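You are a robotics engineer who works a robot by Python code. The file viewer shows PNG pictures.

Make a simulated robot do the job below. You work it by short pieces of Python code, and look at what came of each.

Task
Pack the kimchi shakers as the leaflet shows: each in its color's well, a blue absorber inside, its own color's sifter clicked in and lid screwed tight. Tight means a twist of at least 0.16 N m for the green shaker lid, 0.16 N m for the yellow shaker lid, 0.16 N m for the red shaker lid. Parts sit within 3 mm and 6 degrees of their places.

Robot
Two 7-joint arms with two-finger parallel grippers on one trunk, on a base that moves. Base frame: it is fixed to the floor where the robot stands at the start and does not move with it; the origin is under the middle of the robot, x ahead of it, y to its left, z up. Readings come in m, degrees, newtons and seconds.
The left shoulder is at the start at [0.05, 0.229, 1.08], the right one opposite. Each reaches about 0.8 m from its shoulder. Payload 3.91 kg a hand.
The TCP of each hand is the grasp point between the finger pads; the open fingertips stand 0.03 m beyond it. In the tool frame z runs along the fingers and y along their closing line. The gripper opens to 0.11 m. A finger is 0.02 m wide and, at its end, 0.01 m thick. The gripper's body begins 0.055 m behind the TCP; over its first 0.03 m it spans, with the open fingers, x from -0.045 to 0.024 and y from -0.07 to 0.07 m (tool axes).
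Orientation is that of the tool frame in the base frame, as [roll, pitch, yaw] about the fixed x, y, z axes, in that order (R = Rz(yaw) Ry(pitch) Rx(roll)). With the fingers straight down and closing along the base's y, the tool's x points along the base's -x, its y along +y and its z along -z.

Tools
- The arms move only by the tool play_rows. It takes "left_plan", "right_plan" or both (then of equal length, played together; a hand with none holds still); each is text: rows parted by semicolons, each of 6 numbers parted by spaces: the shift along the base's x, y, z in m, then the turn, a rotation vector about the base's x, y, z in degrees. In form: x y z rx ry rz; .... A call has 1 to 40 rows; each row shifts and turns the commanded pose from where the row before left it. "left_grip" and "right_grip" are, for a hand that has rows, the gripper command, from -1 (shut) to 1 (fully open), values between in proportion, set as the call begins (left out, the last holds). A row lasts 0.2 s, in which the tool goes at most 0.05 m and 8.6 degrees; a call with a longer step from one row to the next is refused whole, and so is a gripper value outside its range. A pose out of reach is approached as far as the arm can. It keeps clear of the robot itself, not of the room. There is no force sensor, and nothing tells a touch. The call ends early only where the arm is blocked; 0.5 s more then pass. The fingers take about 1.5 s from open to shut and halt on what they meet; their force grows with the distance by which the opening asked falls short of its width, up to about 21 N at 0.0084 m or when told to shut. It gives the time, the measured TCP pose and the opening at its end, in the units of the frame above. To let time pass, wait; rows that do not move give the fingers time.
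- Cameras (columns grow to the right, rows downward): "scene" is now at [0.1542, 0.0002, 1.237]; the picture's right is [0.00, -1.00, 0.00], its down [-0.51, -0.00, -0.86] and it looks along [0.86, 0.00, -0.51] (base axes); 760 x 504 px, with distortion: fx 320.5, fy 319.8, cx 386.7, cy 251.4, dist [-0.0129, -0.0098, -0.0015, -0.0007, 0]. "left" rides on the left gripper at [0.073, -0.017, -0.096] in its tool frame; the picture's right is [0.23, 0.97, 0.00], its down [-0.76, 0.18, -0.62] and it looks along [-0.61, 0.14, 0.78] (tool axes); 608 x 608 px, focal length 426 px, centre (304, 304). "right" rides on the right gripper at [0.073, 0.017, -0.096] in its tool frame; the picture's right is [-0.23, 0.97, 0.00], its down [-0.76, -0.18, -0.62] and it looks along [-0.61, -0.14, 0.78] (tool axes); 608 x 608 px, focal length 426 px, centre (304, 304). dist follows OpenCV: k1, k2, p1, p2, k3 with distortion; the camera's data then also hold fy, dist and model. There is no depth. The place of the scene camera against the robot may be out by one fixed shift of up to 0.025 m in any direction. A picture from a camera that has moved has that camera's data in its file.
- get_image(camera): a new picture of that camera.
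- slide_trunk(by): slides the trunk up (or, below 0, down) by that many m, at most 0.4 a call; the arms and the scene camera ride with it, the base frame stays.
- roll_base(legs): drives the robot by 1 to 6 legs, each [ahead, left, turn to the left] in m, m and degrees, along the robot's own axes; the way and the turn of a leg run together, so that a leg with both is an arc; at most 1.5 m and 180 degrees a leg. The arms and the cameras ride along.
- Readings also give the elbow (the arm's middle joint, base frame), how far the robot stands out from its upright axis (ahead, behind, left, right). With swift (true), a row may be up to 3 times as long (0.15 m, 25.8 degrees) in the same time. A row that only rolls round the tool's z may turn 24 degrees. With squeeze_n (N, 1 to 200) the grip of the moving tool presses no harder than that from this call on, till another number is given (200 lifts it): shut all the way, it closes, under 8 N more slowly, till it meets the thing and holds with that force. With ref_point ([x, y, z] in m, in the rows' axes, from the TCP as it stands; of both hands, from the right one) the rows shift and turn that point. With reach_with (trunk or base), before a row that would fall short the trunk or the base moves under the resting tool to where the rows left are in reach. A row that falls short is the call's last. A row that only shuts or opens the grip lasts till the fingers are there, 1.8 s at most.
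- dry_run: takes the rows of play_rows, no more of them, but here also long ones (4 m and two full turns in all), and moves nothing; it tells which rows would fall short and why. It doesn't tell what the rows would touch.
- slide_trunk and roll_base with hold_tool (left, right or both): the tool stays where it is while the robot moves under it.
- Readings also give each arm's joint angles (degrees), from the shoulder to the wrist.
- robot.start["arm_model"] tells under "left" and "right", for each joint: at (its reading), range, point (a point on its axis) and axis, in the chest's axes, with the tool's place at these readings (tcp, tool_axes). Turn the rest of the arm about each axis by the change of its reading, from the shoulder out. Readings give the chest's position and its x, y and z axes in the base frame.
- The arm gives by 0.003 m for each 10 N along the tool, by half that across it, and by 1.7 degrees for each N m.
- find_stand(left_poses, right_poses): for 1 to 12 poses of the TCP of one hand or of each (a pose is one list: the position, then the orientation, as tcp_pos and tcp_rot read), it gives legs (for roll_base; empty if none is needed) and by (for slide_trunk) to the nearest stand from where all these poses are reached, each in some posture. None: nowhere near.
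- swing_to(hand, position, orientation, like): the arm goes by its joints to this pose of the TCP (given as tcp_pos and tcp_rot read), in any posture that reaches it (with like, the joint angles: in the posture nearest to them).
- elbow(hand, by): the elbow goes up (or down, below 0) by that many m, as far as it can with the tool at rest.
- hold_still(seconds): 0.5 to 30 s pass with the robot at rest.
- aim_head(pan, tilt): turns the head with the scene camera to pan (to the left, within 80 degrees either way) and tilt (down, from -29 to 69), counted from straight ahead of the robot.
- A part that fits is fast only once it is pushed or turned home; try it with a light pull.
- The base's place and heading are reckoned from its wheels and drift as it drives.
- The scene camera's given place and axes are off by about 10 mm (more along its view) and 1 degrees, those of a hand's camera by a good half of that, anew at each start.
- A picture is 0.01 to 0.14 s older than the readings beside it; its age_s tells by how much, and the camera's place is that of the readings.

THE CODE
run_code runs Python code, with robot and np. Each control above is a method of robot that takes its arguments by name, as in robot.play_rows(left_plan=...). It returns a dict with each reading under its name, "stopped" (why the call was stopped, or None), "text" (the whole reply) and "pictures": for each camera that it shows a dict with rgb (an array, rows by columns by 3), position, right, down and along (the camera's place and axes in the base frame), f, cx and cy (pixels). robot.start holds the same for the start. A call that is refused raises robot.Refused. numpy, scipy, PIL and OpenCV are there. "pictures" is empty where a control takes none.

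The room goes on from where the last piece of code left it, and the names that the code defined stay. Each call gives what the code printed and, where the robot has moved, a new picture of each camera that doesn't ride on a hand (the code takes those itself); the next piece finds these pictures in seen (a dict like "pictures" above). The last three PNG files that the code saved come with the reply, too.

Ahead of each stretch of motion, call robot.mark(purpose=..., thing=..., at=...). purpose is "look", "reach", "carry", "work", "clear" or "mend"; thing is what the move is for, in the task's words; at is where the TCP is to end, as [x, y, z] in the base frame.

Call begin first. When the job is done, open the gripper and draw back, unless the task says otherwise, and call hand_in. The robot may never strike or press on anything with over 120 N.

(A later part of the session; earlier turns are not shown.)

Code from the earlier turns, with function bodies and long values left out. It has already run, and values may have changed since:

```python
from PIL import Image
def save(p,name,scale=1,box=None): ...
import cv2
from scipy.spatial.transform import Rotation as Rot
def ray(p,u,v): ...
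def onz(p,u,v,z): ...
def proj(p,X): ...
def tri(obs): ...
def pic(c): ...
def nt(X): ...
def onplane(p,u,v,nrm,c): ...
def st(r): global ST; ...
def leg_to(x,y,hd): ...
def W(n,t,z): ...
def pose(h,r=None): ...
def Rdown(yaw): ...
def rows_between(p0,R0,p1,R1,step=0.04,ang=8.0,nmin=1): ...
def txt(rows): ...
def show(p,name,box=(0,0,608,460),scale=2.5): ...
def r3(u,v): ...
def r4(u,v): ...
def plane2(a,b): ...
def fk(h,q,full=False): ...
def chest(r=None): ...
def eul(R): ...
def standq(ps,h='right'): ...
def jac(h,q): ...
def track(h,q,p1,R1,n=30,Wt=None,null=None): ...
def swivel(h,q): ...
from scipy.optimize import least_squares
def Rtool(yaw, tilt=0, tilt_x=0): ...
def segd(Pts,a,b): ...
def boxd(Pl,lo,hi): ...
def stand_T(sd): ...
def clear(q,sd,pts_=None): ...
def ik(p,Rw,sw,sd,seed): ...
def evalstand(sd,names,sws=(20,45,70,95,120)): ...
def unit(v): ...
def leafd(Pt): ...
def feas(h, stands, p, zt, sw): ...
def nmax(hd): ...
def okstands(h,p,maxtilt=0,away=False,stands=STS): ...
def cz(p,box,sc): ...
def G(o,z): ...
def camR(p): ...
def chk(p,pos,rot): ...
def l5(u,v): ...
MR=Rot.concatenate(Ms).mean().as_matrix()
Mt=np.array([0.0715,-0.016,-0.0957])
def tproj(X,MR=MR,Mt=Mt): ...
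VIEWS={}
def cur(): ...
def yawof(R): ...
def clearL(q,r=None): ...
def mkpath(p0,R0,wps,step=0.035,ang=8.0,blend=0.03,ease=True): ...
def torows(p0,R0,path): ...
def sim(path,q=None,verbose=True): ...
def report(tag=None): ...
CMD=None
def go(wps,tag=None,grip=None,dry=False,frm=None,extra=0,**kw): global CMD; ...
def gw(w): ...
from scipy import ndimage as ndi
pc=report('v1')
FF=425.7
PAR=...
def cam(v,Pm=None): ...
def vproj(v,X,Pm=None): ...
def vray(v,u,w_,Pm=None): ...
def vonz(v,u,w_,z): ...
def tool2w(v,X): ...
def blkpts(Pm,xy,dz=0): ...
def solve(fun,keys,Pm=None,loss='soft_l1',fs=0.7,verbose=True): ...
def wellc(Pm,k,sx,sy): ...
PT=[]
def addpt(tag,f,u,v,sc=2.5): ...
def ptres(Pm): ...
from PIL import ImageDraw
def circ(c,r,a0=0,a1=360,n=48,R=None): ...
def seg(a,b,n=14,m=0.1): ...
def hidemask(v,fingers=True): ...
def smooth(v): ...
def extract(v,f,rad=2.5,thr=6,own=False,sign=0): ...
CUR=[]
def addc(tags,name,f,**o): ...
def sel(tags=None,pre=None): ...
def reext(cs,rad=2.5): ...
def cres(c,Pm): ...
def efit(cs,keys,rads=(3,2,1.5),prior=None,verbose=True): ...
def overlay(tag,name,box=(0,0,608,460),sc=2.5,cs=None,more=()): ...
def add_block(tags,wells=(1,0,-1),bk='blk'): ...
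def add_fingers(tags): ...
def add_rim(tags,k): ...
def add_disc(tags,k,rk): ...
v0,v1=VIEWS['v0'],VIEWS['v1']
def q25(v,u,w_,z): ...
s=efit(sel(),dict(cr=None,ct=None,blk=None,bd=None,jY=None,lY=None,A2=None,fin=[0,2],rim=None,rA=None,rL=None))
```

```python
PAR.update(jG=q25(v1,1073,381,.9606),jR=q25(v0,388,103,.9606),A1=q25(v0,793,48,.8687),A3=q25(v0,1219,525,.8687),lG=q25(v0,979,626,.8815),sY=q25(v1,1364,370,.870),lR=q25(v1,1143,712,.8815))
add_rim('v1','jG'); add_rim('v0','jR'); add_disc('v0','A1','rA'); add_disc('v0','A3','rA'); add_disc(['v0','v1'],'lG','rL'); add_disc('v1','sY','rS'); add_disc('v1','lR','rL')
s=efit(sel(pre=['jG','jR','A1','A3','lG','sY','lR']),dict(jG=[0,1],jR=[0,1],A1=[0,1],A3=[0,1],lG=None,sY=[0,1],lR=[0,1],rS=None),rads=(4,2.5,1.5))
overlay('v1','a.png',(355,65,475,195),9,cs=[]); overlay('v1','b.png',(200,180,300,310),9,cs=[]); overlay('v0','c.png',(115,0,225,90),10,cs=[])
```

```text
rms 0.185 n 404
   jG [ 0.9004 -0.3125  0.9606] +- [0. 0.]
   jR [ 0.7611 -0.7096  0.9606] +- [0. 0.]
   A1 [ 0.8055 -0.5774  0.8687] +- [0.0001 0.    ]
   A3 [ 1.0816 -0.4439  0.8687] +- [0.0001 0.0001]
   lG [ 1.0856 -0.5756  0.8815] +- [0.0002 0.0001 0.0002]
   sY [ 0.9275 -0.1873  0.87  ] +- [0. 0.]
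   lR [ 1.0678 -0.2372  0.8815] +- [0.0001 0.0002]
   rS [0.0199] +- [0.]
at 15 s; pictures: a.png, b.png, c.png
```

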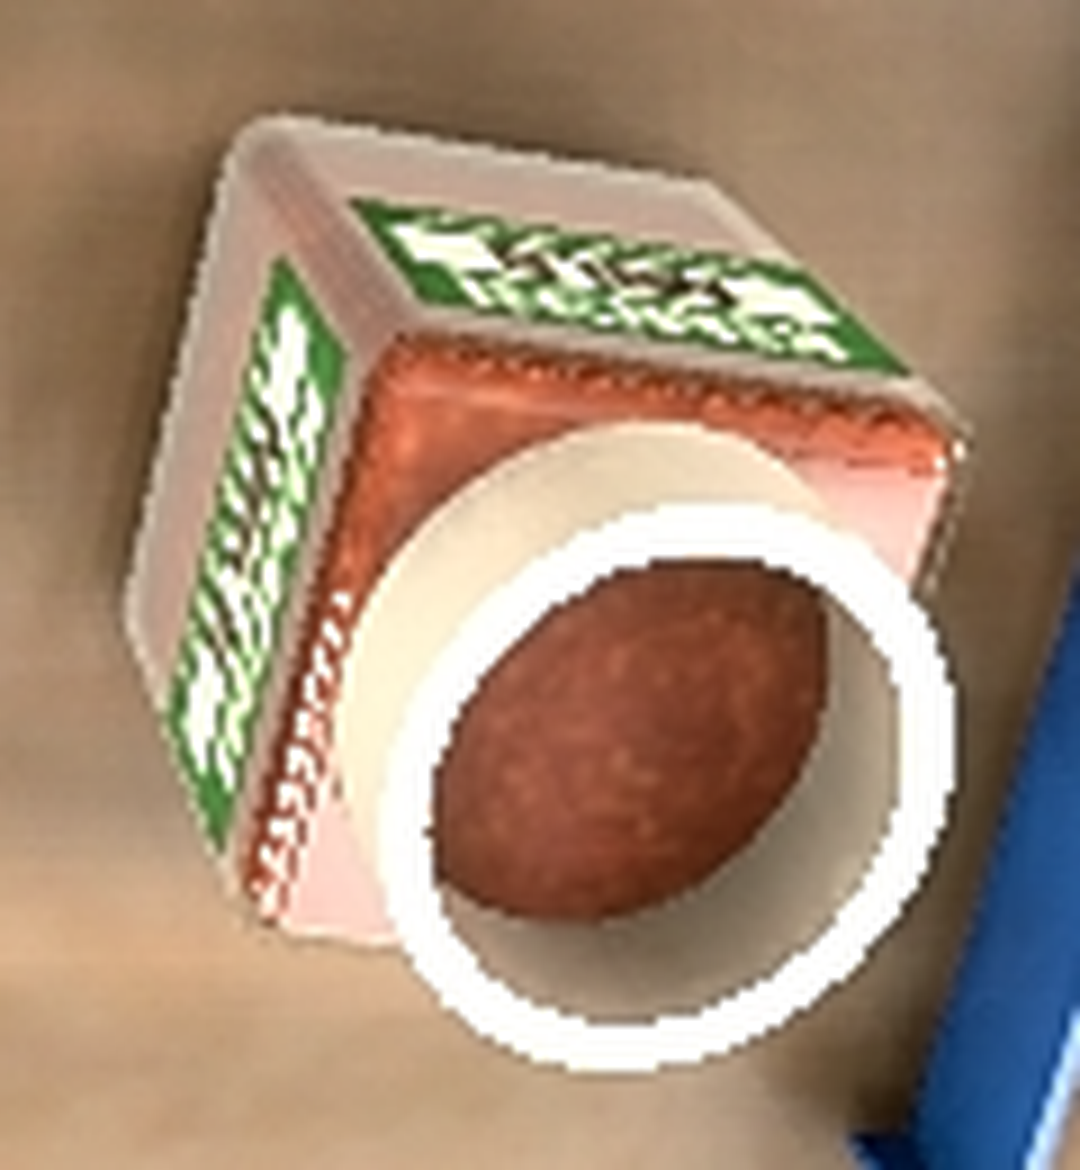

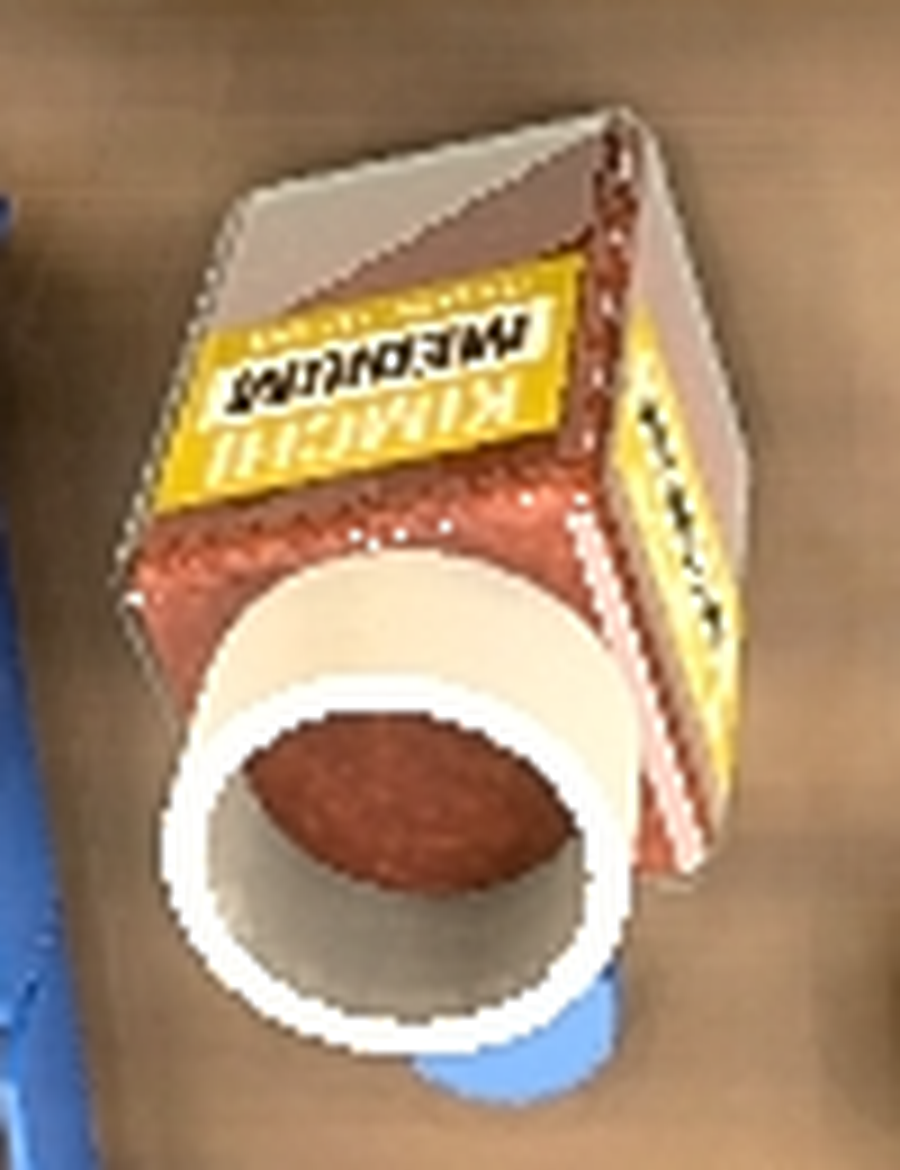

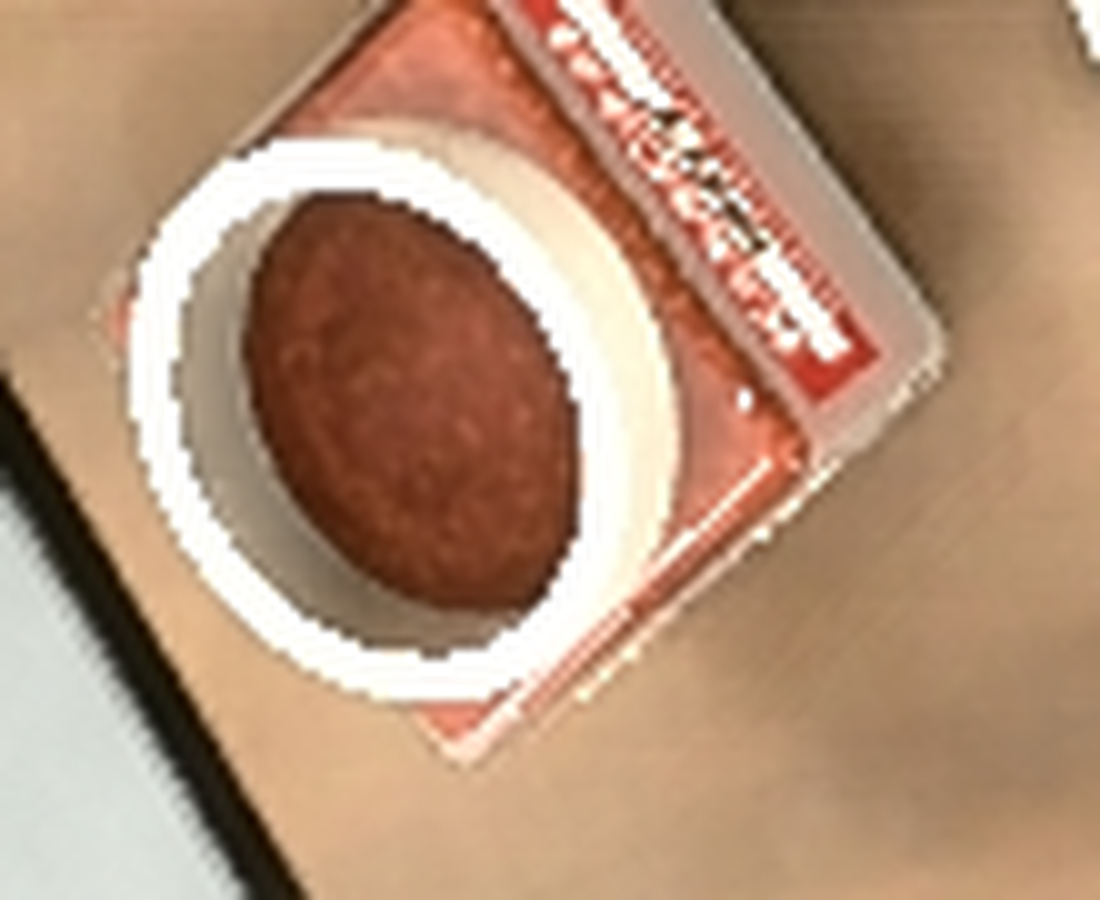

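```python
def za(u,v,z,vw=v1,box=(355,65),sc=9): return vonz(vw,box[0]+u/sc-.5,box[1]+v/sc-.5,z)
for z in (0.861,0.865): print(za(290,112,z),za(700,180,z),za(225,160,z),za(125,600,z))
def objX(Pm,v,k,X):
    q=Pm[k]; X=np.atleast_2d(X)@Rot.from_rotvec(q[3:6]).as_matrix().T+q[:3]
    return tool2w(v,X) if k.startswith('h') else X
for k,y in (('jG',-8.3),('jY',12.5),('jR',8)): PAR[k]=np.r_[PAR[k][:3],0,0,np.radians(y)]
PAR['jb']=np.array([0.022,0.098,0.022,0.030,0.064,0.018])
def jface(Pm,v,k,f,a,b,n=14,m=0.1):
    hw=Pm['jb'][0]; X=seg([hw,a[0],-a[1]],[hw,b[0],-b[1]],n,m)@Rot.from_euler('z',90*f,degrees=True).as_matrix().T
    return objX(Pm,v,k,X)
def vis_faces(v,k):
    o,_=cam(v); out=[]
    for f in range(4):
        X=jface(PAR,v,k,f,(0,.06),(0,.06),2)[0]; c=objX(PAR,v,k,[0,0,-.06])[0]
        if unit(X-c)@unit(o-X)>0.1: out.append(f)
    return out
def add_jar(tags,k,bottom=True,label=True,rim=True):
    for t in ([tags] if isinstance(tags,str) else tags):
        if rim:
            addc(t,k+'_o',lambda Pm,v:objX(Pm,v,k,circ([0,0,0],Pm['rim'][0]))); addc(t,k+'_i',lambda Pm,v:objX(Pm,v,k,circ([0,0,0],Pm['rim'][1])))
        for f in vis_faces(VIEWS[t],k):
            if bottom: addc(t,k+'_b%d'%f,lambda Pm,v,f=f:jface(Pm,v,k,f,(-.02,Pm['jb'][1]),(.02,Pm['jb'][1])))
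            if label:
                addc(t,k+'_lt%d'%f,lambda Pm,v,f=f:jface(Pm,v,k,f,(-.018,Pm['jb'][3]),(.018,Pm['jb'][3])))
                addc(t,k+'_lb%d'%f,lambda Pm,v,f=f:jface(Pm,v,k,f,(-.018,Pm['jb'][4]),(.018,Pm['jb'][4])))
                for sg in (-1,1): addc(t,k+'_ls%d%d'%(f,sg),lambda Pm,v,f=f,sg=sg:jface(Pm,v,k,f,(sg*Pm['jb'][5],Pm['jb'][3]),(sg*Pm['jb'][5],Pm['jb'][4]),10))
# label corners on the green shaker's near face
nrm=Rot.from_euler('z',-8.3,degrees=True).apply([-1,0,0])
for u,w_ in [(350,198),(790,265),(420,305),(910,375)]:
    o,d=vray(v1,355+u/9-.5,65+w_/9-.5); X=o+d*((PAR['jG'][:3]+0.022*nrm-o)@nrm)/(d@nrm); print(Rot.from_euler('z',8.3,degrees=True).apply(X-PAR['jG'][:3]))
```

```text
[ 0.8753 -0.3267  0.861 ] [ 0.8807 -0.2897  0.861 ] [ 0.879  -0.3319  0.861 ] [ 0.9166 -0.3371  0.861 ]
[ 0.8745 -0.3274  0.865 ] [ 0.8799 -0.2908  0.865 ] [ 0.8782 -0.3326  0.865 ] [ 0.9154 -0.3377  0.865 ]
[-0.022  -0.017  -0.0711]
[-0.022   0.0211 -0.073 ]
[-0.022  -0.0178 -0.0356]
[-0.022   0.0213 -0.0386]
at 15 s; pictures: none, as the robot has not moved
```

```python
PAR['jb']=np.array([0.0222,0.099,0.022,0.037,0.072,0.019]); PAR['jG'][5]=np.radians(-8.3)
add_jar('v1','jG'); add_jar(['v0','v1'],'jY'); add_jar('v0','jR')
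s=efit(sel(pre=['jG','jY','jR']),dict(jG=[0,1,5],jY=[0,1,2,5],jR=[0,1,5],jb=[0,1,3,4,5]),rads=(2.5,2,1.5))
print(np.degrees([PAR[k][5] for k in ('jG','jY','jR')]))
overlay('v1','a.png',(355,65,475,195),7); overlay('v1','b.png',(200,180,300,310),7); overlay('v0','c.png',(115,0,225,90),8)
```

```text
rms 0.388 n 722
   jG [ 0.9003 -0.3125  0.9606  0.      0.     -0.1417] +- [0.     0.     0.0025]
   jY [ 0.9963 -0.4394  0.9607  0.      0.      0.231 ] +- [0.0001 0.     0.0001 0.0025]
   jR [ 0.7611 -0.7096  0.9606  0.      0.      0.1423] +- [0.0001 0.0001 0.0084]
   jb [0.0232 0.0961 0.022  0.0304 0.0637 0.019 ] +- [0.0001 0.0003 0.0002 0.0002 0.0001]
[-8.1197 13.2346  8.1536]
at 15 s; pictures: a.png, b.png, c.png
```

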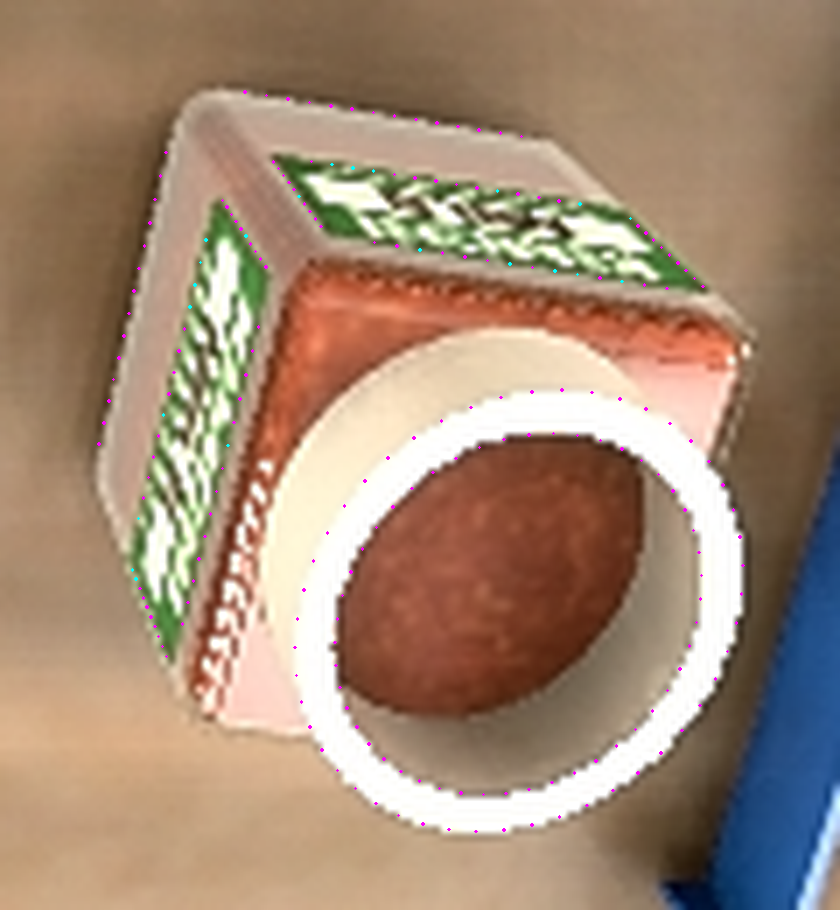

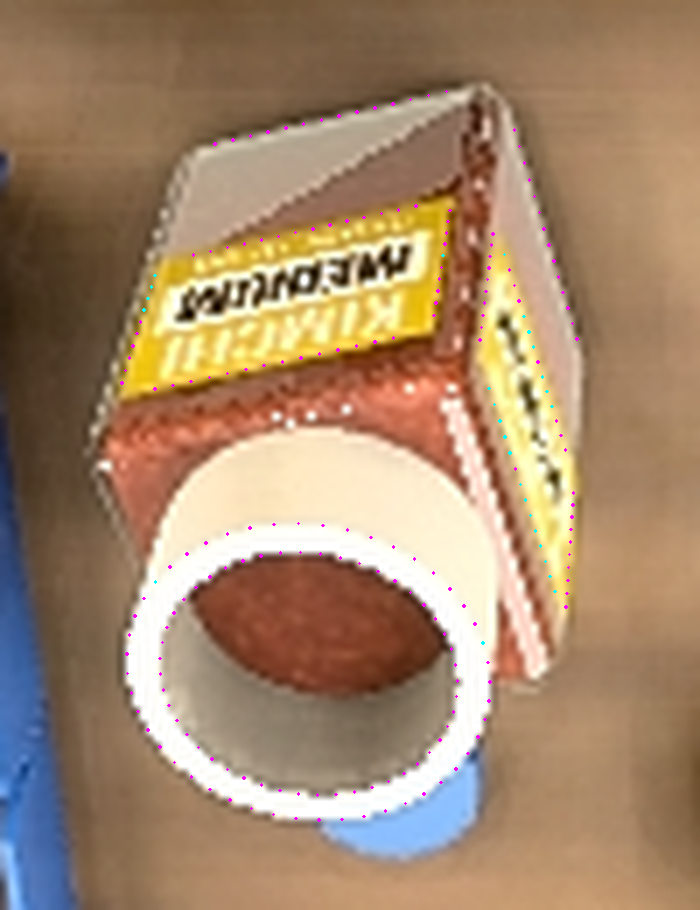

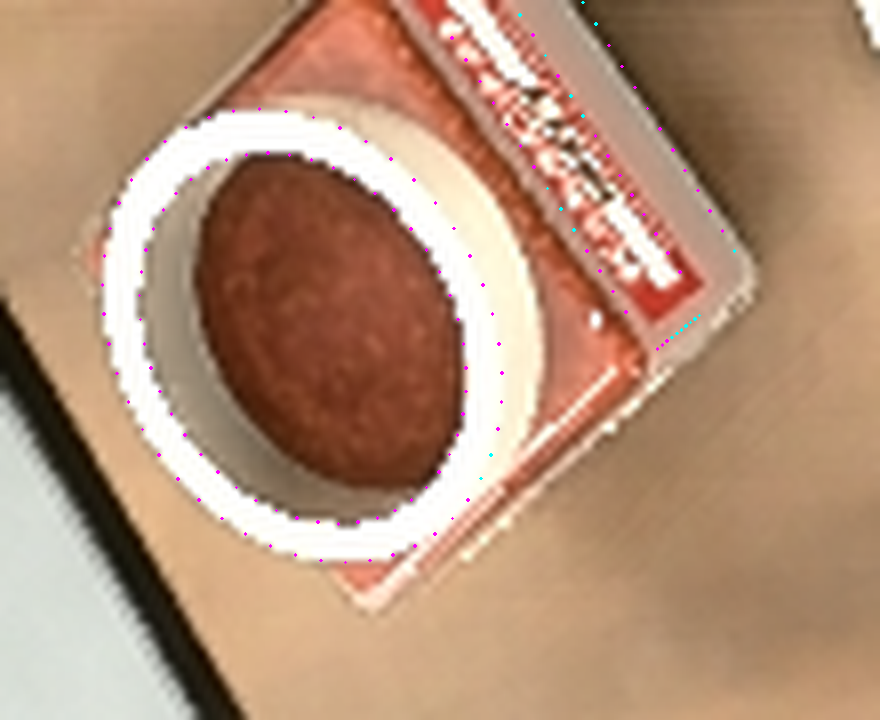

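```python
jg=PAR['jG'].copy(); yg=np.degrees(jg[5])
wp=[([jg[0],jg[1],1.05],Rtool(yg)),([jg[0],jg[1],1.005],Rtool(yg))]
go(wp,dry=True)
pc=go(wp,'v2',frm=CMD)
overlay('v2','l.png',more=[objX(PAR,VIEWS['v2'],'jG',circ([0,0,0],.0202))])
```

```text
sim: rows 6 worst (np.float64(0.049), 'cam', 3) q [  91.   82. -105.   99.  -92.   76. -136.] swivel 80
every row is in reach
t 16.4 pos [ 0.903  -0.3132  1.0056] yaw -8.26 zt [-0.0002  0.0037 -1.    ] w 0.0747 stopped None
  q [88.3, 82.0, -102.4, 99.1, -92.6, 76.4, -136.0] swivel 81 clear {'up': np.float64(0.126), 'fore': np.float64(0.079), 'wrist': np.float64(0.114), 'hand': np.float64(0.127), 'cam': np.float64(0.051)} chest z 1.2744
  err [ 0.0027 -0.0007  0.0006] [ 0.2102  0.0096 -0.1365]
at 16 s; pictures: scene, l.png
```

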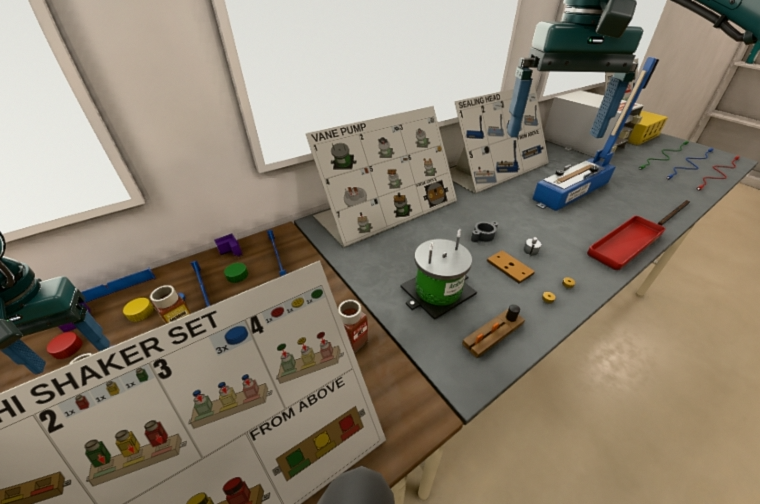

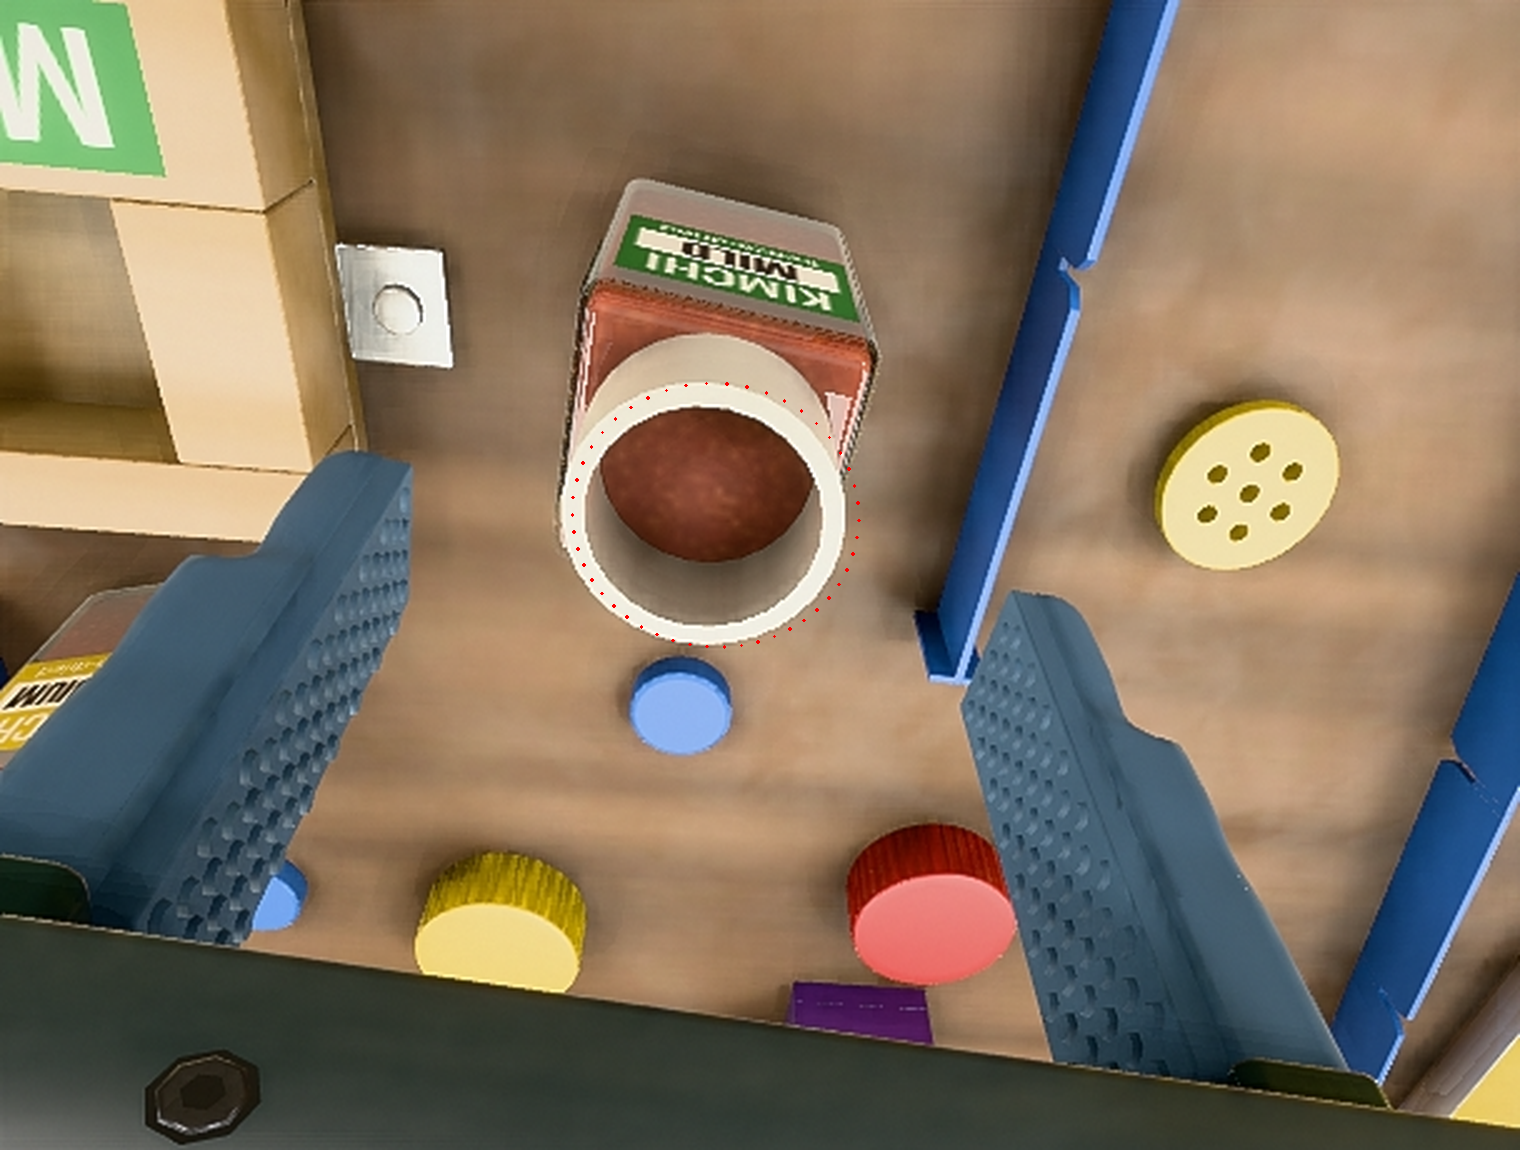

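```python
v2=VIEWS['v2']
CUR[:]=[c for c in CUR if '_l' not in c['name'] or not c['name'].startswith('j')]
add_jar('v2','jG',label=False); add_block('v2',wells=(1,)); add_fingers('v2')
for k,rk in [('A2','rA'),('sY','rS'),('lR','rL'),('lY','rL')]: add_disc('v2',k,rk)
PT=[]
for k,u,w_ in [('jG',704,512),('sY',1249,492),('A2',680,711),('lR',934,930),('lY',499,951)]:
    print(k,vproj(v2,PAR[k][:3])*2.5+1.25,(u,w_))
print(vproj(v2,wellc(PAR,1,-1,1))*2.5+1.25,(110,199),vproj(v2,wellc(PAR,1,1,1))*2.5+1.25,(180,463))
```

```text
jG [[716.0996 526.2694]] (704, 512)
sY [[1257.6891  493.6511]] (1249, 492)
A2 [[688.2671 715.0711]] (680, 711)
lR [[938.2512 932.042 ]] (934, 930)
lY [[503.0187 959.7314]] (499, 951)
[[117.0546 199.3429]] (110, 199) [[186.8178 464.6634]] (180, 463)
at 16 s; pictures: none, as the robot has not moved
```

```python
def cam(v,Pm=None):
    Pm=Pm or PAR; p,R=vpose(v,Pm)
    return p+R@(Mt+Pm['ct']), R@MR@Rot.from_rotvec(Pm['cr']).as_matrix()
def vpose(v,Pm=None):
    Pm=Pm or PAR; d=Pm.get('d_'+v.get('tag',''))
    if d is None: return v['p'],v['R'].as_matrix()
    return v['p']+d[:3],Rot.from_rotvec(d[3:]).as_matrix()@v['R'].as_matrix()
CURP=[None]
def tool2w(v,X):
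    p,R=vpose(v,CURP[0]); return np.atleast_2d(X)@R.T+p
def cres(c,Pm):
    CURP[0]=Pm
    v=VIEWS[c['tag']]; i,p,n_=c['e']; out=((vproj(v,c['f'](Pm,v)[i],Pm)-p)*n_).sum(1)*c['o'].get('wt',1)
    CURP[0]=None; return out
for t,v in VIEWS.items(): v['tag']=t; PAR['d_'+t]=np.zeros(6)
PAR['d_v2'][1]=0.0018
s=efit(sel(['v2'],pre=['jG','blk','A2','lY']),{'d_v2':None},rads=(4,2.5,1.5))
s=efit(sel(['v2'],pre=['sY','lR']),dict(sY=[0,1],lR=[0,1]),rads=(4,2.5,1.5))
reext(sel(),1.5)
use=[c for c in sel() if c['e'] is not None]
import copy
KEYS=dict(cr=None,ct=None,blk=None,bd=None,jY=[0,1,2,5],jG=[0,1,2,5],lY=None,lG=None,lR=None,sY=None,A2=None,fin=[0,2],rim=None,rA=None,rL=None,rS=None,jb=[0,1],jR=[0,1,5],A1=[0,1],A3=[0,1])
Q=copy.deepcopy(PAR); Q['d_v2'][:]=0
s=solve(lambda Pm:np.concatenate([cres(c,Pm) for c in use]),KEYS,Pm=Q,fs=0.4)
```

```text
rms 0.467 n 226
   d_v2 [-0.0001  0.0018  0.0005  0.0004  0.0013  0.0003] +- [0.0001 0.0001 0.0002 0.001  0.0006 0.0005]
rms 0.160 n 85
   sY [ 0.9274 -0.1872  0.87  ] +- [0. 0.]
   lR [ 1.0679 -0.2362  0.8815] +- [0.0001 0.0001]
rms 0.327 n 1904
   cr [ 0.0042 -0.0052  0.0114] +- [0.0003 0.0003 0.0002]
   ct [-0.0012  0.007   0.0015] +- [0.0001 0.     0.0002]
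   blk [ 0.8994 -0.5372  0.8973 -0.0112] +- [0.0002 0.0001 0.0002 0.0004]
   bd [0.0474 0.0948 0.1445 0.0549 0.0398] +- [0.     0.     0.0001 0.     0.0001]
   jY [ 0.9947 -0.4414  0.9595  0.      0.      0.219 ] +- [0.0002 0.0001 0.0003 0.0051]
   jG [ 0.8988 -0.3141  0.9625  0.      0.     -0.1477] +- [0.0001 0.     0.0002 0.0044]
   lY [ 1.0861 -0.3722  0.8816] +- [0.0002 0.0001 0.0003]
   lG [ 1.0809 -0.5785  0.8812] +- [0.0003 0.0002 0.0004]
   lR [ 1.0658 -0.2407  0.8815] +- [0.0004 0.0002 0.0004]
   sY [ 0.9245 -0.1936  0.8765] +- [0.0004 0.0005 0.0009]
   A2 [ 0.9986 -0.3192  0.8705] +- [0.0002 0.0001 0.0003]
   fin [0.0098 0.03   0.0014] +- [0.     0.0001]
   rim [0.0199 0.0165] +- [0. 0.]
   rA [0.0132] +- [0.]
   rL [0.0244] +- [0.]
   rS [0.0192] +- [0.0001]
   jb [0.0225 0.1002 0.022  0.0304 0.0637 0.019 ] +- [0.0001 0.0004]
   jR [ 0.7569 -0.7095  0.9606  0.      0.      0.1798] +- [0.0002 0.0001 0.017 ]
   A1 [ 0.8018 -0.5776  0.8687] +- [0.0002 0.0001]
   A3 [ 1.0777 -0.4474  0.8687] +- [0.0002 0.0002]
at 16 s; pictures: none, as the robot has not moved
```

```python
def prior_views(tags,sp=0.001,sr=0.002,wt=1.5):
    return lambda Pm:np.concatenate([np.r_[Pm['d_'+t][:3]/sp,Pm['d_'+t][3:]/sr]*wt*0.4 for t in tags])
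def percurve(cs,thr=0.45):
    for c in cs:
        if c['e'] is None: continue
        r=cres(c,PAR)
        if np.sqrt(np.mean(r**2))>thr: print('   ',c['tag'],c['name'],len(r),'mean %.2f rms %.2f'%(r.mean(),np.sqrt(np.mean(r**2))))
K2=dict(KEYS); K2.update({'d_'+t:None for t in ('v0','v1','v2')})
s=efit(sel(),K2,rads=(2,1.5),prior=prior_views(['v0','v1','v2'])); percurve(sel())
overlay('v2','l.png')
```

```text
rms 0.194 n 1935
   cr [-0.0029  0.0051  0.0034] +- [0.0006 0.0005 0.0003]
   ct [-0.0015  0.0055  0.0029] +- [0.0001 0.0001 0.0001]
   blk [ 0.9034 -0.5364  0.8968  0.0012] +- [0.0003 0.0003 0.0005 0.0008]
   bd [0.0475 0.0947 0.1445 0.0548 0.0398] +- [0.0001 0.0001 0.0002 0.0001 0.0001]
   jY [ 0.9962 -0.4397  0.9608  0.      0.      0.2315] +- [0.0004 0.0003 0.0004 0.0036]
   jG [ 0.9001 -0.3136  0.961   0.      0.     -0.1365] +- [0.0003 0.0004 0.0004 0.0021]
   lY [ 1.0878 -0.3691  0.8827] +- [0.0004 0.0004 0.0005]
   lG [ 1.0849 -0.5751  0.8828] +- [0.0005 0.0004 0.0005]
   lR [ 1.0669 -0.2377  0.8817] +- [0.0005 0.0005 0.0006]
   sY [ 0.9263 -0.1899  0.8717] +- [0.0004 0.0006 0.0008]
   A2 [ 1.     -0.3172  0.8708] +- [0.0004 0.0004 0.0005]
   fin [0.0097 0.03   0.001 ] +- [0. 0.]
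   rim [0.02   0.0166] +- [0. 0.]
   rA [0.0132] +- [0.]
   rL [0.0244] +- [0.]
   rS [0.0196] +- [0.0001]
   jb [0.0227 0.0975 0.022  0.0304 0.0637 0.019 ] +- [0.0001 0.0003]
   jR [ 0.7627 -0.7101  0.9606  0.      0.      0.2311] +- [0.0004 0.0003 0.0076]
   A1 [ 0.8064 -0.5779  0.8687] +- [0.0004 0.0003]
   A3 [ 1.0812 -0.4437  0.8687] +- [0.0004 0.0004]
   d_v0 [ 0.0015 -0.0001 -0.0001  0.0015  0.0006  0.0008] +- [0.0004 0.0003 0.0003 0.0006 0.0006 0.0006]
   d_v1 [ 0.     -0.0002 -0.0004 -0.0006 -0.0006 -0.0004] +- [0.0003 0.0003 0.0003 0.0004 0.0005 0.0006]
   d_v2 [-0.0003  0.0007  0.0006 -0.      0.0011 -0.0008] +- [0.0003 0.0004 0.0003 0.0004 0.0006 0.0006]
    v0 fin_s1-1 11 mean 0.56 rms 0.57
at 16 s; pictures: l.png
```

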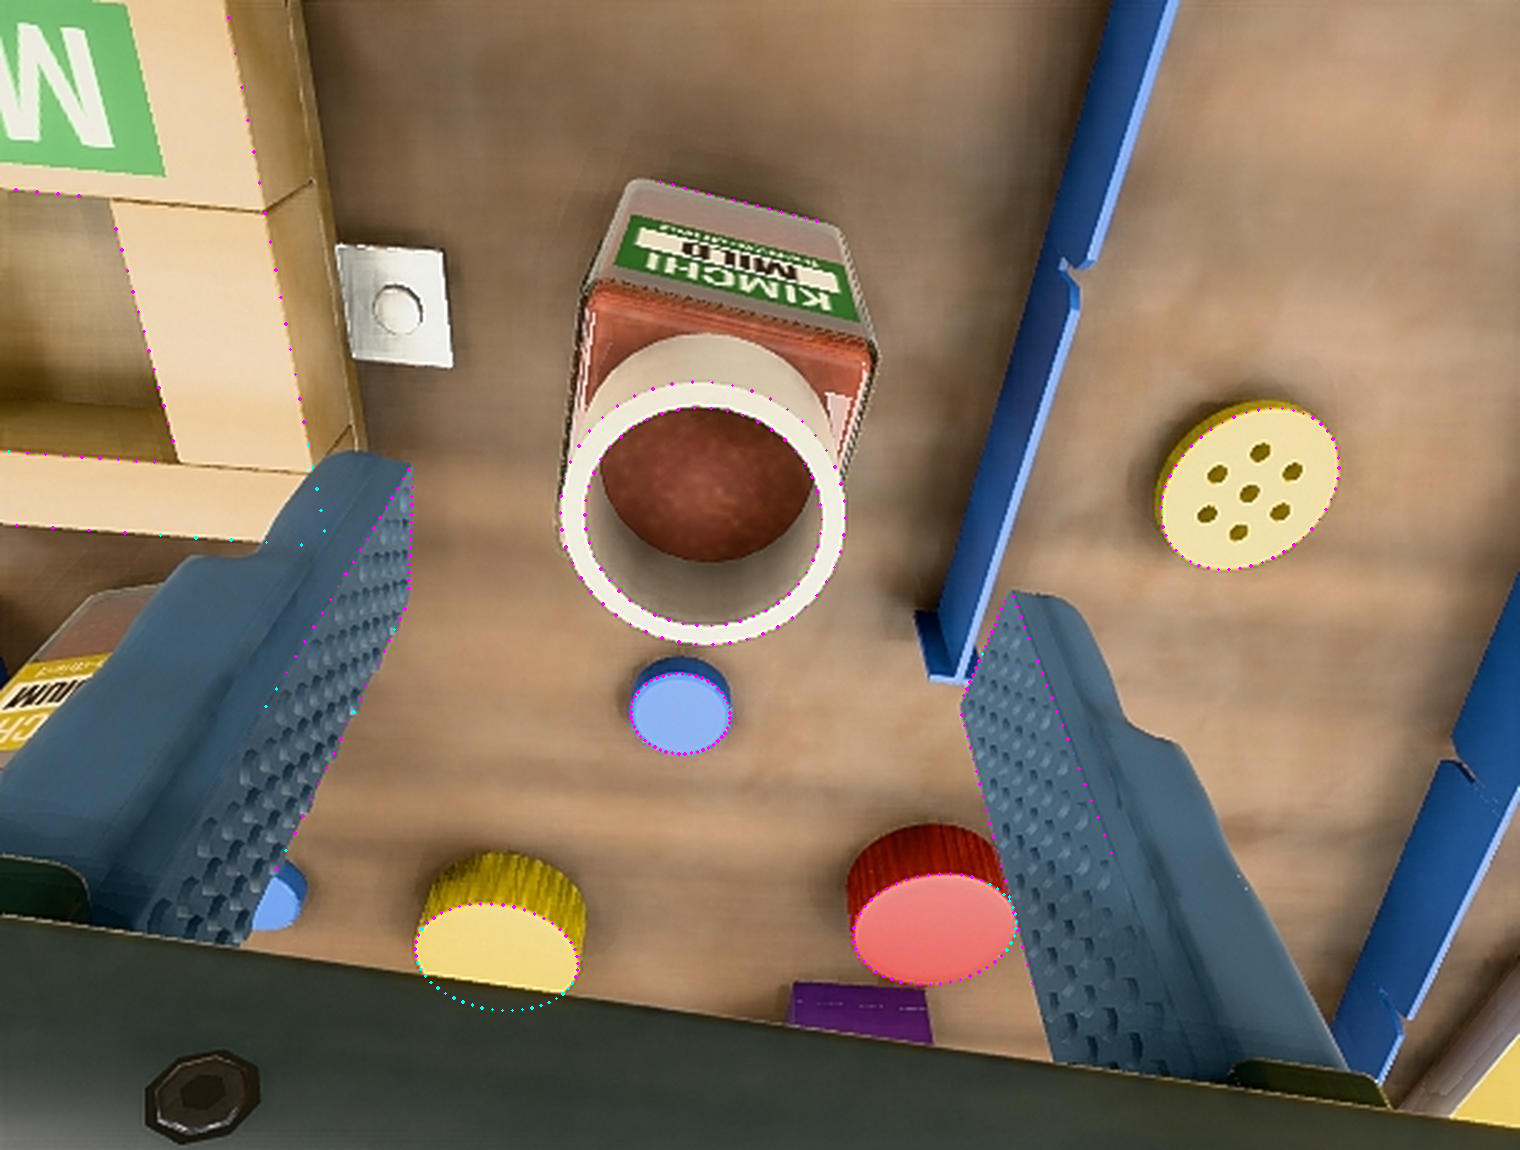

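```python
PAR['bd'][1:]=[0.095,0.145,0.055,0.040]; K2['bd']=[0]; K2['jR']=[0,1]; PAR['jR'][5]=np.radians(9)
s=efit(sel(),K2,rads=(1.5,),prior=prior_views(['v0','v1','v2']))
def tp(tag):
    p,R=vpose(VIEWS[tag]); return p,Rot.from_matrix(R)
_report=report
def report(tag=None):
    pc=_report(tag)
    if tag: VIEWS[tag]['tag']=tag; PAR['d_'+tag]=np.zeros(6)
    return pc
def grip(g,tag=None,**kw):
    st(robot.play_rows(left_plan='0 0 0 0 0 0',left_grip=g,**kw)); return report(tag)
jg=PAR['jG'].copy(); yg=np.degrees(jg[5]); print(tp('v2')[0],jg,yg)
pc=go([([jg[0],jg[1],0.975],Rtool(yg)),([jg[0],jg[1],0.937],Rtool(yg))],'v3',frm=tp('v2'),step=0.025,blend=0.01)
pc=grip(-1,'v4')
overlay('v4','l.png',more=[objX(PAR,VIEWS['v4'],'jG',circ([0,0,0],.0202))])
```

```text
rms 0.196 n 1931
   cr [-0.0027  0.0052  0.0034] +- [0.0005 0.0004 0.0003]
   ct [-0.0016  0.0055  0.0029] +- [0.0001 0.0001 0.0001]
   blk [ 0.9034 -0.5368  0.8956  0.0009] +- [0.0003 0.0003 0.0002 0.0006]
   bd [0.0476 0.095  0.145  0.055  0.04  ] +- [0.]
   jY [ 0.9966 -0.4399  0.9599  0.      0.      0.231 ] +- [0.0003 0.0003 0.0002 0.0033]
   jG [ 0.9001 -0.3134  0.9602  0.      0.     -0.1367] +- [0.0003 0.0003 0.0002 0.002 ]
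   lY [ 1.0885 -0.369   0.8814] +- [0.0003 0.0003 0.0003]
   lG [ 1.0856 -0.5758  0.8815] +- [0.0004 0.0003 0.0003]
   lR [ 1.0678 -0.2371  0.8802] +- [0.0004 0.0003 0.0004]
   sY [ 0.9266 -0.1891  0.8702] +- [0.0004 0.0005 0.0007]
   A2 [ 1.0004 -0.317   0.8694] +- [0.0003 0.0003 0.0003]
   fin [0.0098 0.03   0.001 ] +- [0. 0.]
   rim [0.0201 0.0167] +- [0. 0.]
   rA [0.0132] +- [0.]
   rL [0.0245] +- [0.]
   rS [0.0197] +- [0.0001]
   jb [0.0228 0.0978 0.022  0.0304 0.0637 0.019 ] +- [0.0001 0.0003]
   jR [ 0.7622 -0.7107  0.9606  0.      0.      0.1571] +- [0.0003 0.0003]
   A1 [ 0.8059 -0.5784  0.8687] +- [0.0003 0.0003]
   A3 [ 1.0811 -0.4443  0.8687] +- [0.0003 0.0003]
   d_v0 [ 0.001  -0.0004  0.0004  0.0008  0.0004  0.0003] +- [0.0003 0.0003 0.0002 0.0005 0.0005 0.0005]
   d_v1 [-0.0002 -0.0002 -0.0004 -0.0006 -0.0004 -0.0007] +- [0.0003 0.0003 0.0002 0.0003 0.0005 0.0005]
   d_v2 [-0.0004  0.0009  0.0001  0.0002  0.0015 -0.0008] +- [0.0003 0.0003 0.0002 0.0004 0.0005 0.0005]
[ 0.9026 -0.3122  1.0058] [ 0.9001 -0.3134  0.9602  0.      0.     -0.1367] -7.832368186038778
t 17.7 pos [ 0.8988 -0.3137  0.9354] yaw -7.68 zt [ 0.0062 -0.0041 -1.    ] w 0.0747 stopped None
  q [85.4, 78.1, -112.1, 95.4, -93.8, 63.3, -134.3] swivel 72 clear {'up': np.float64(0.111), 'fore': np.float64(0.05), 'wrist': np.float64(0.11), 'hand': np.float64(0.145), 'cam': np.float64(0.067)} chest z 1.274
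  err [-0.0013 -0.0003 -0.0016] [-0.237  -0.3569  0.1537]
t 18.9 pos [ 0.899  -0.3136  0.9354] yaw -7.67 zt [ 0.0065 -0.0043 -1.    ] w 0.0458 stopped None
  q [85.4, 78.1, -112.1, 95.4, -93.8, 63.3, -134.3] swivel 72 clear {'up': np.float64(0.111), 'fore': np.float64(0.05), 'wrist': np.float64(0.11), 'hand': np.float64(0.145), 'cam': np.float64(0.067)} chest z 1.274
at 19 s; pictures: scene, l.png
```

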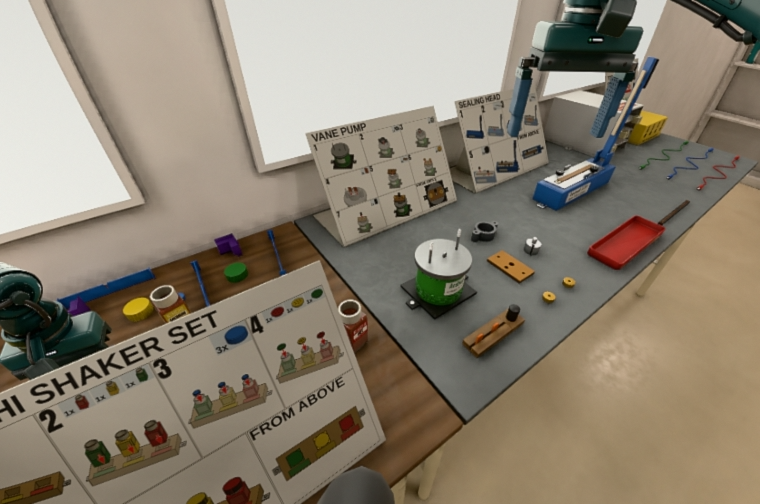

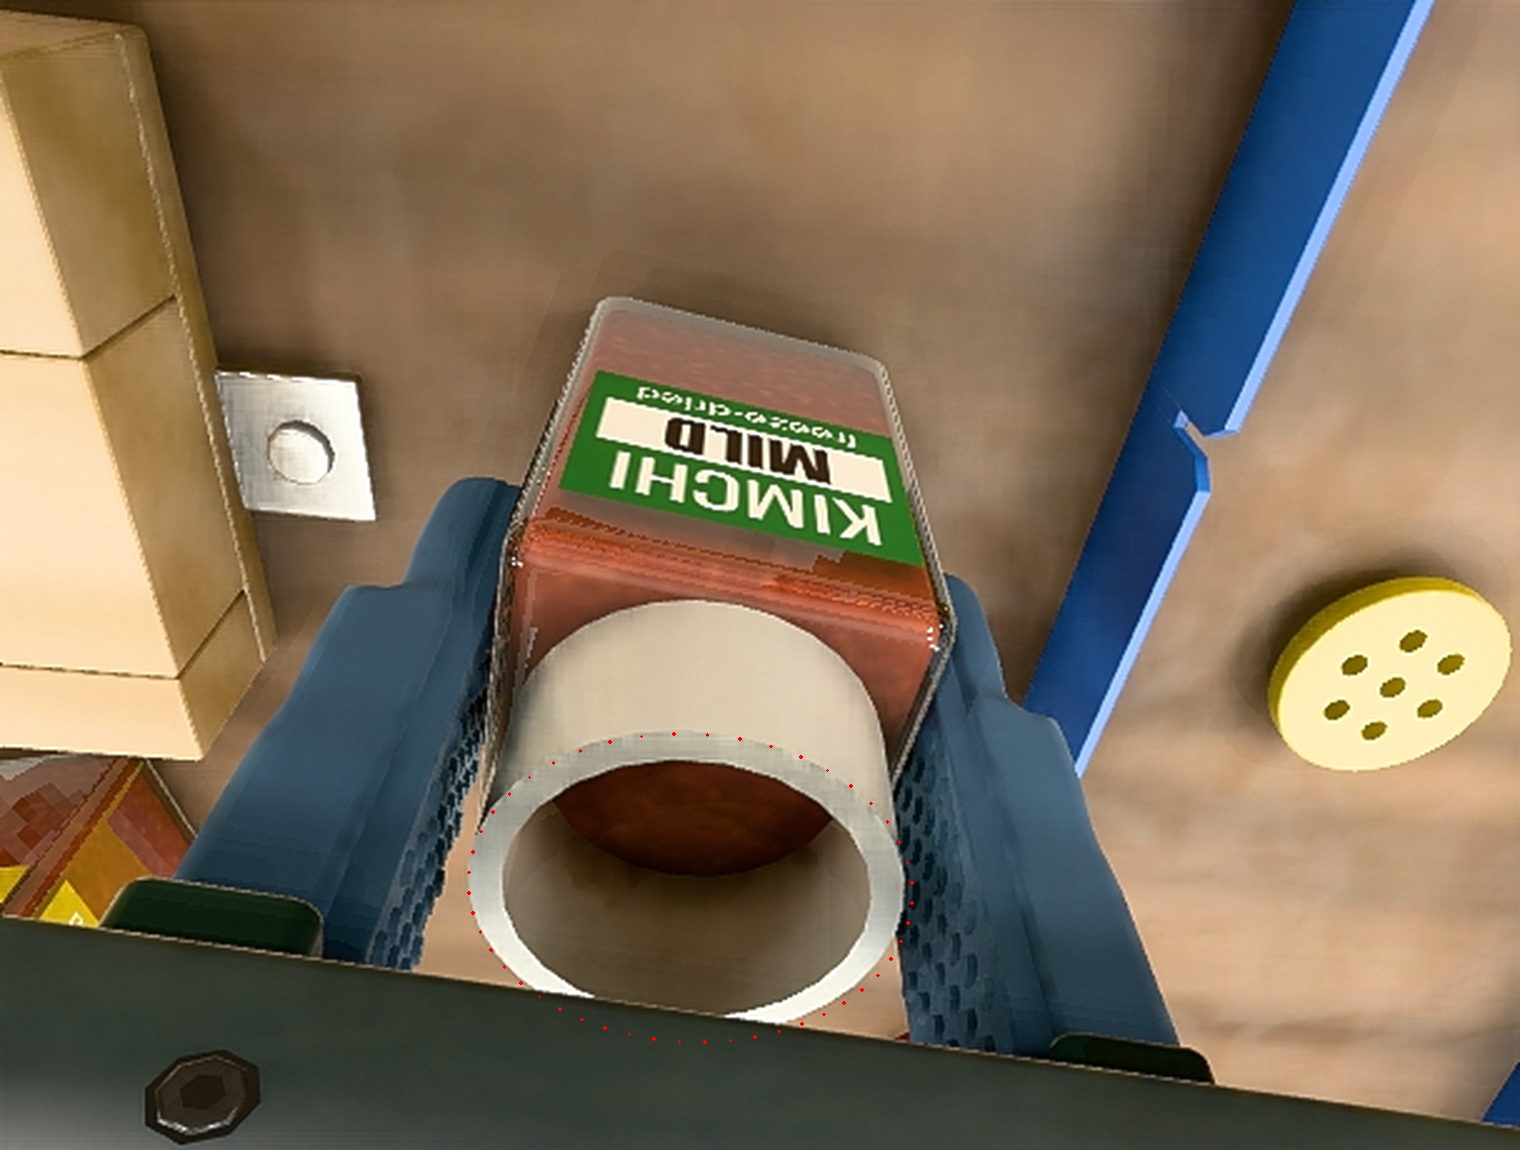

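```python
def to_hand(tag,k):
    p,R=tp(tag); q=PAR[k]; return np.r_[R.inv().apply(q[:3]-p),(R.inv()*Rot.from_rotvec(q[3:])).as_rotvec()]
def objX(Pm,v,k,X):
    q=Pm[k]
    if k.startswith('h'):   # held: pose in the tool frame, z flipped, small rotation on top
        Rm=Rot.from_rotvec(q[3:6]).as_matrix()@HB.get(k,np.diag([-1.,1,-1])); return tool2w(v,np.atleast_2d(X)@Rm.T+q[:3])
    return np.atleast_2d(X)@Rot.from_rotvec(q[3:6]).as_matrix().T+q[:3]
HB={}
v3,v4=VIEWS['v3'],VIEWS['v4']
PAR['hG']=np.r_[to_hand('v4','jG')[:3],0,0,0]; print(PAR['hG'])
for u,w_ in [(596,370),(890,436),(925,568),(557,490)]:
    o,d=vray(v4,u/2.5-.5,w_/2.5-.5); nrm=Rot.from_euler('z',-7.8,degrees=True).apply([-1,0,0]); X=o+d*((PAR['jG'][:3]+0.023*nrm-o)@nrm)/(d@nrm); print(Rot.from_euler('z',7.8,degrees=True).apply(X-PAR['jG'][:3]))
overlay('v3','l.png')
```

```text
[-0.0013  0.0003 -0.0248  0.      0.      0.    ]
[-0.023  -0.0196 -0.0649]
[-0.023   0.0185 -0.0656]
[-0.023   0.0187 -0.0309]
[-0.023  -0.0194 -0.0307]
at 19 s; pictures: l.png
```

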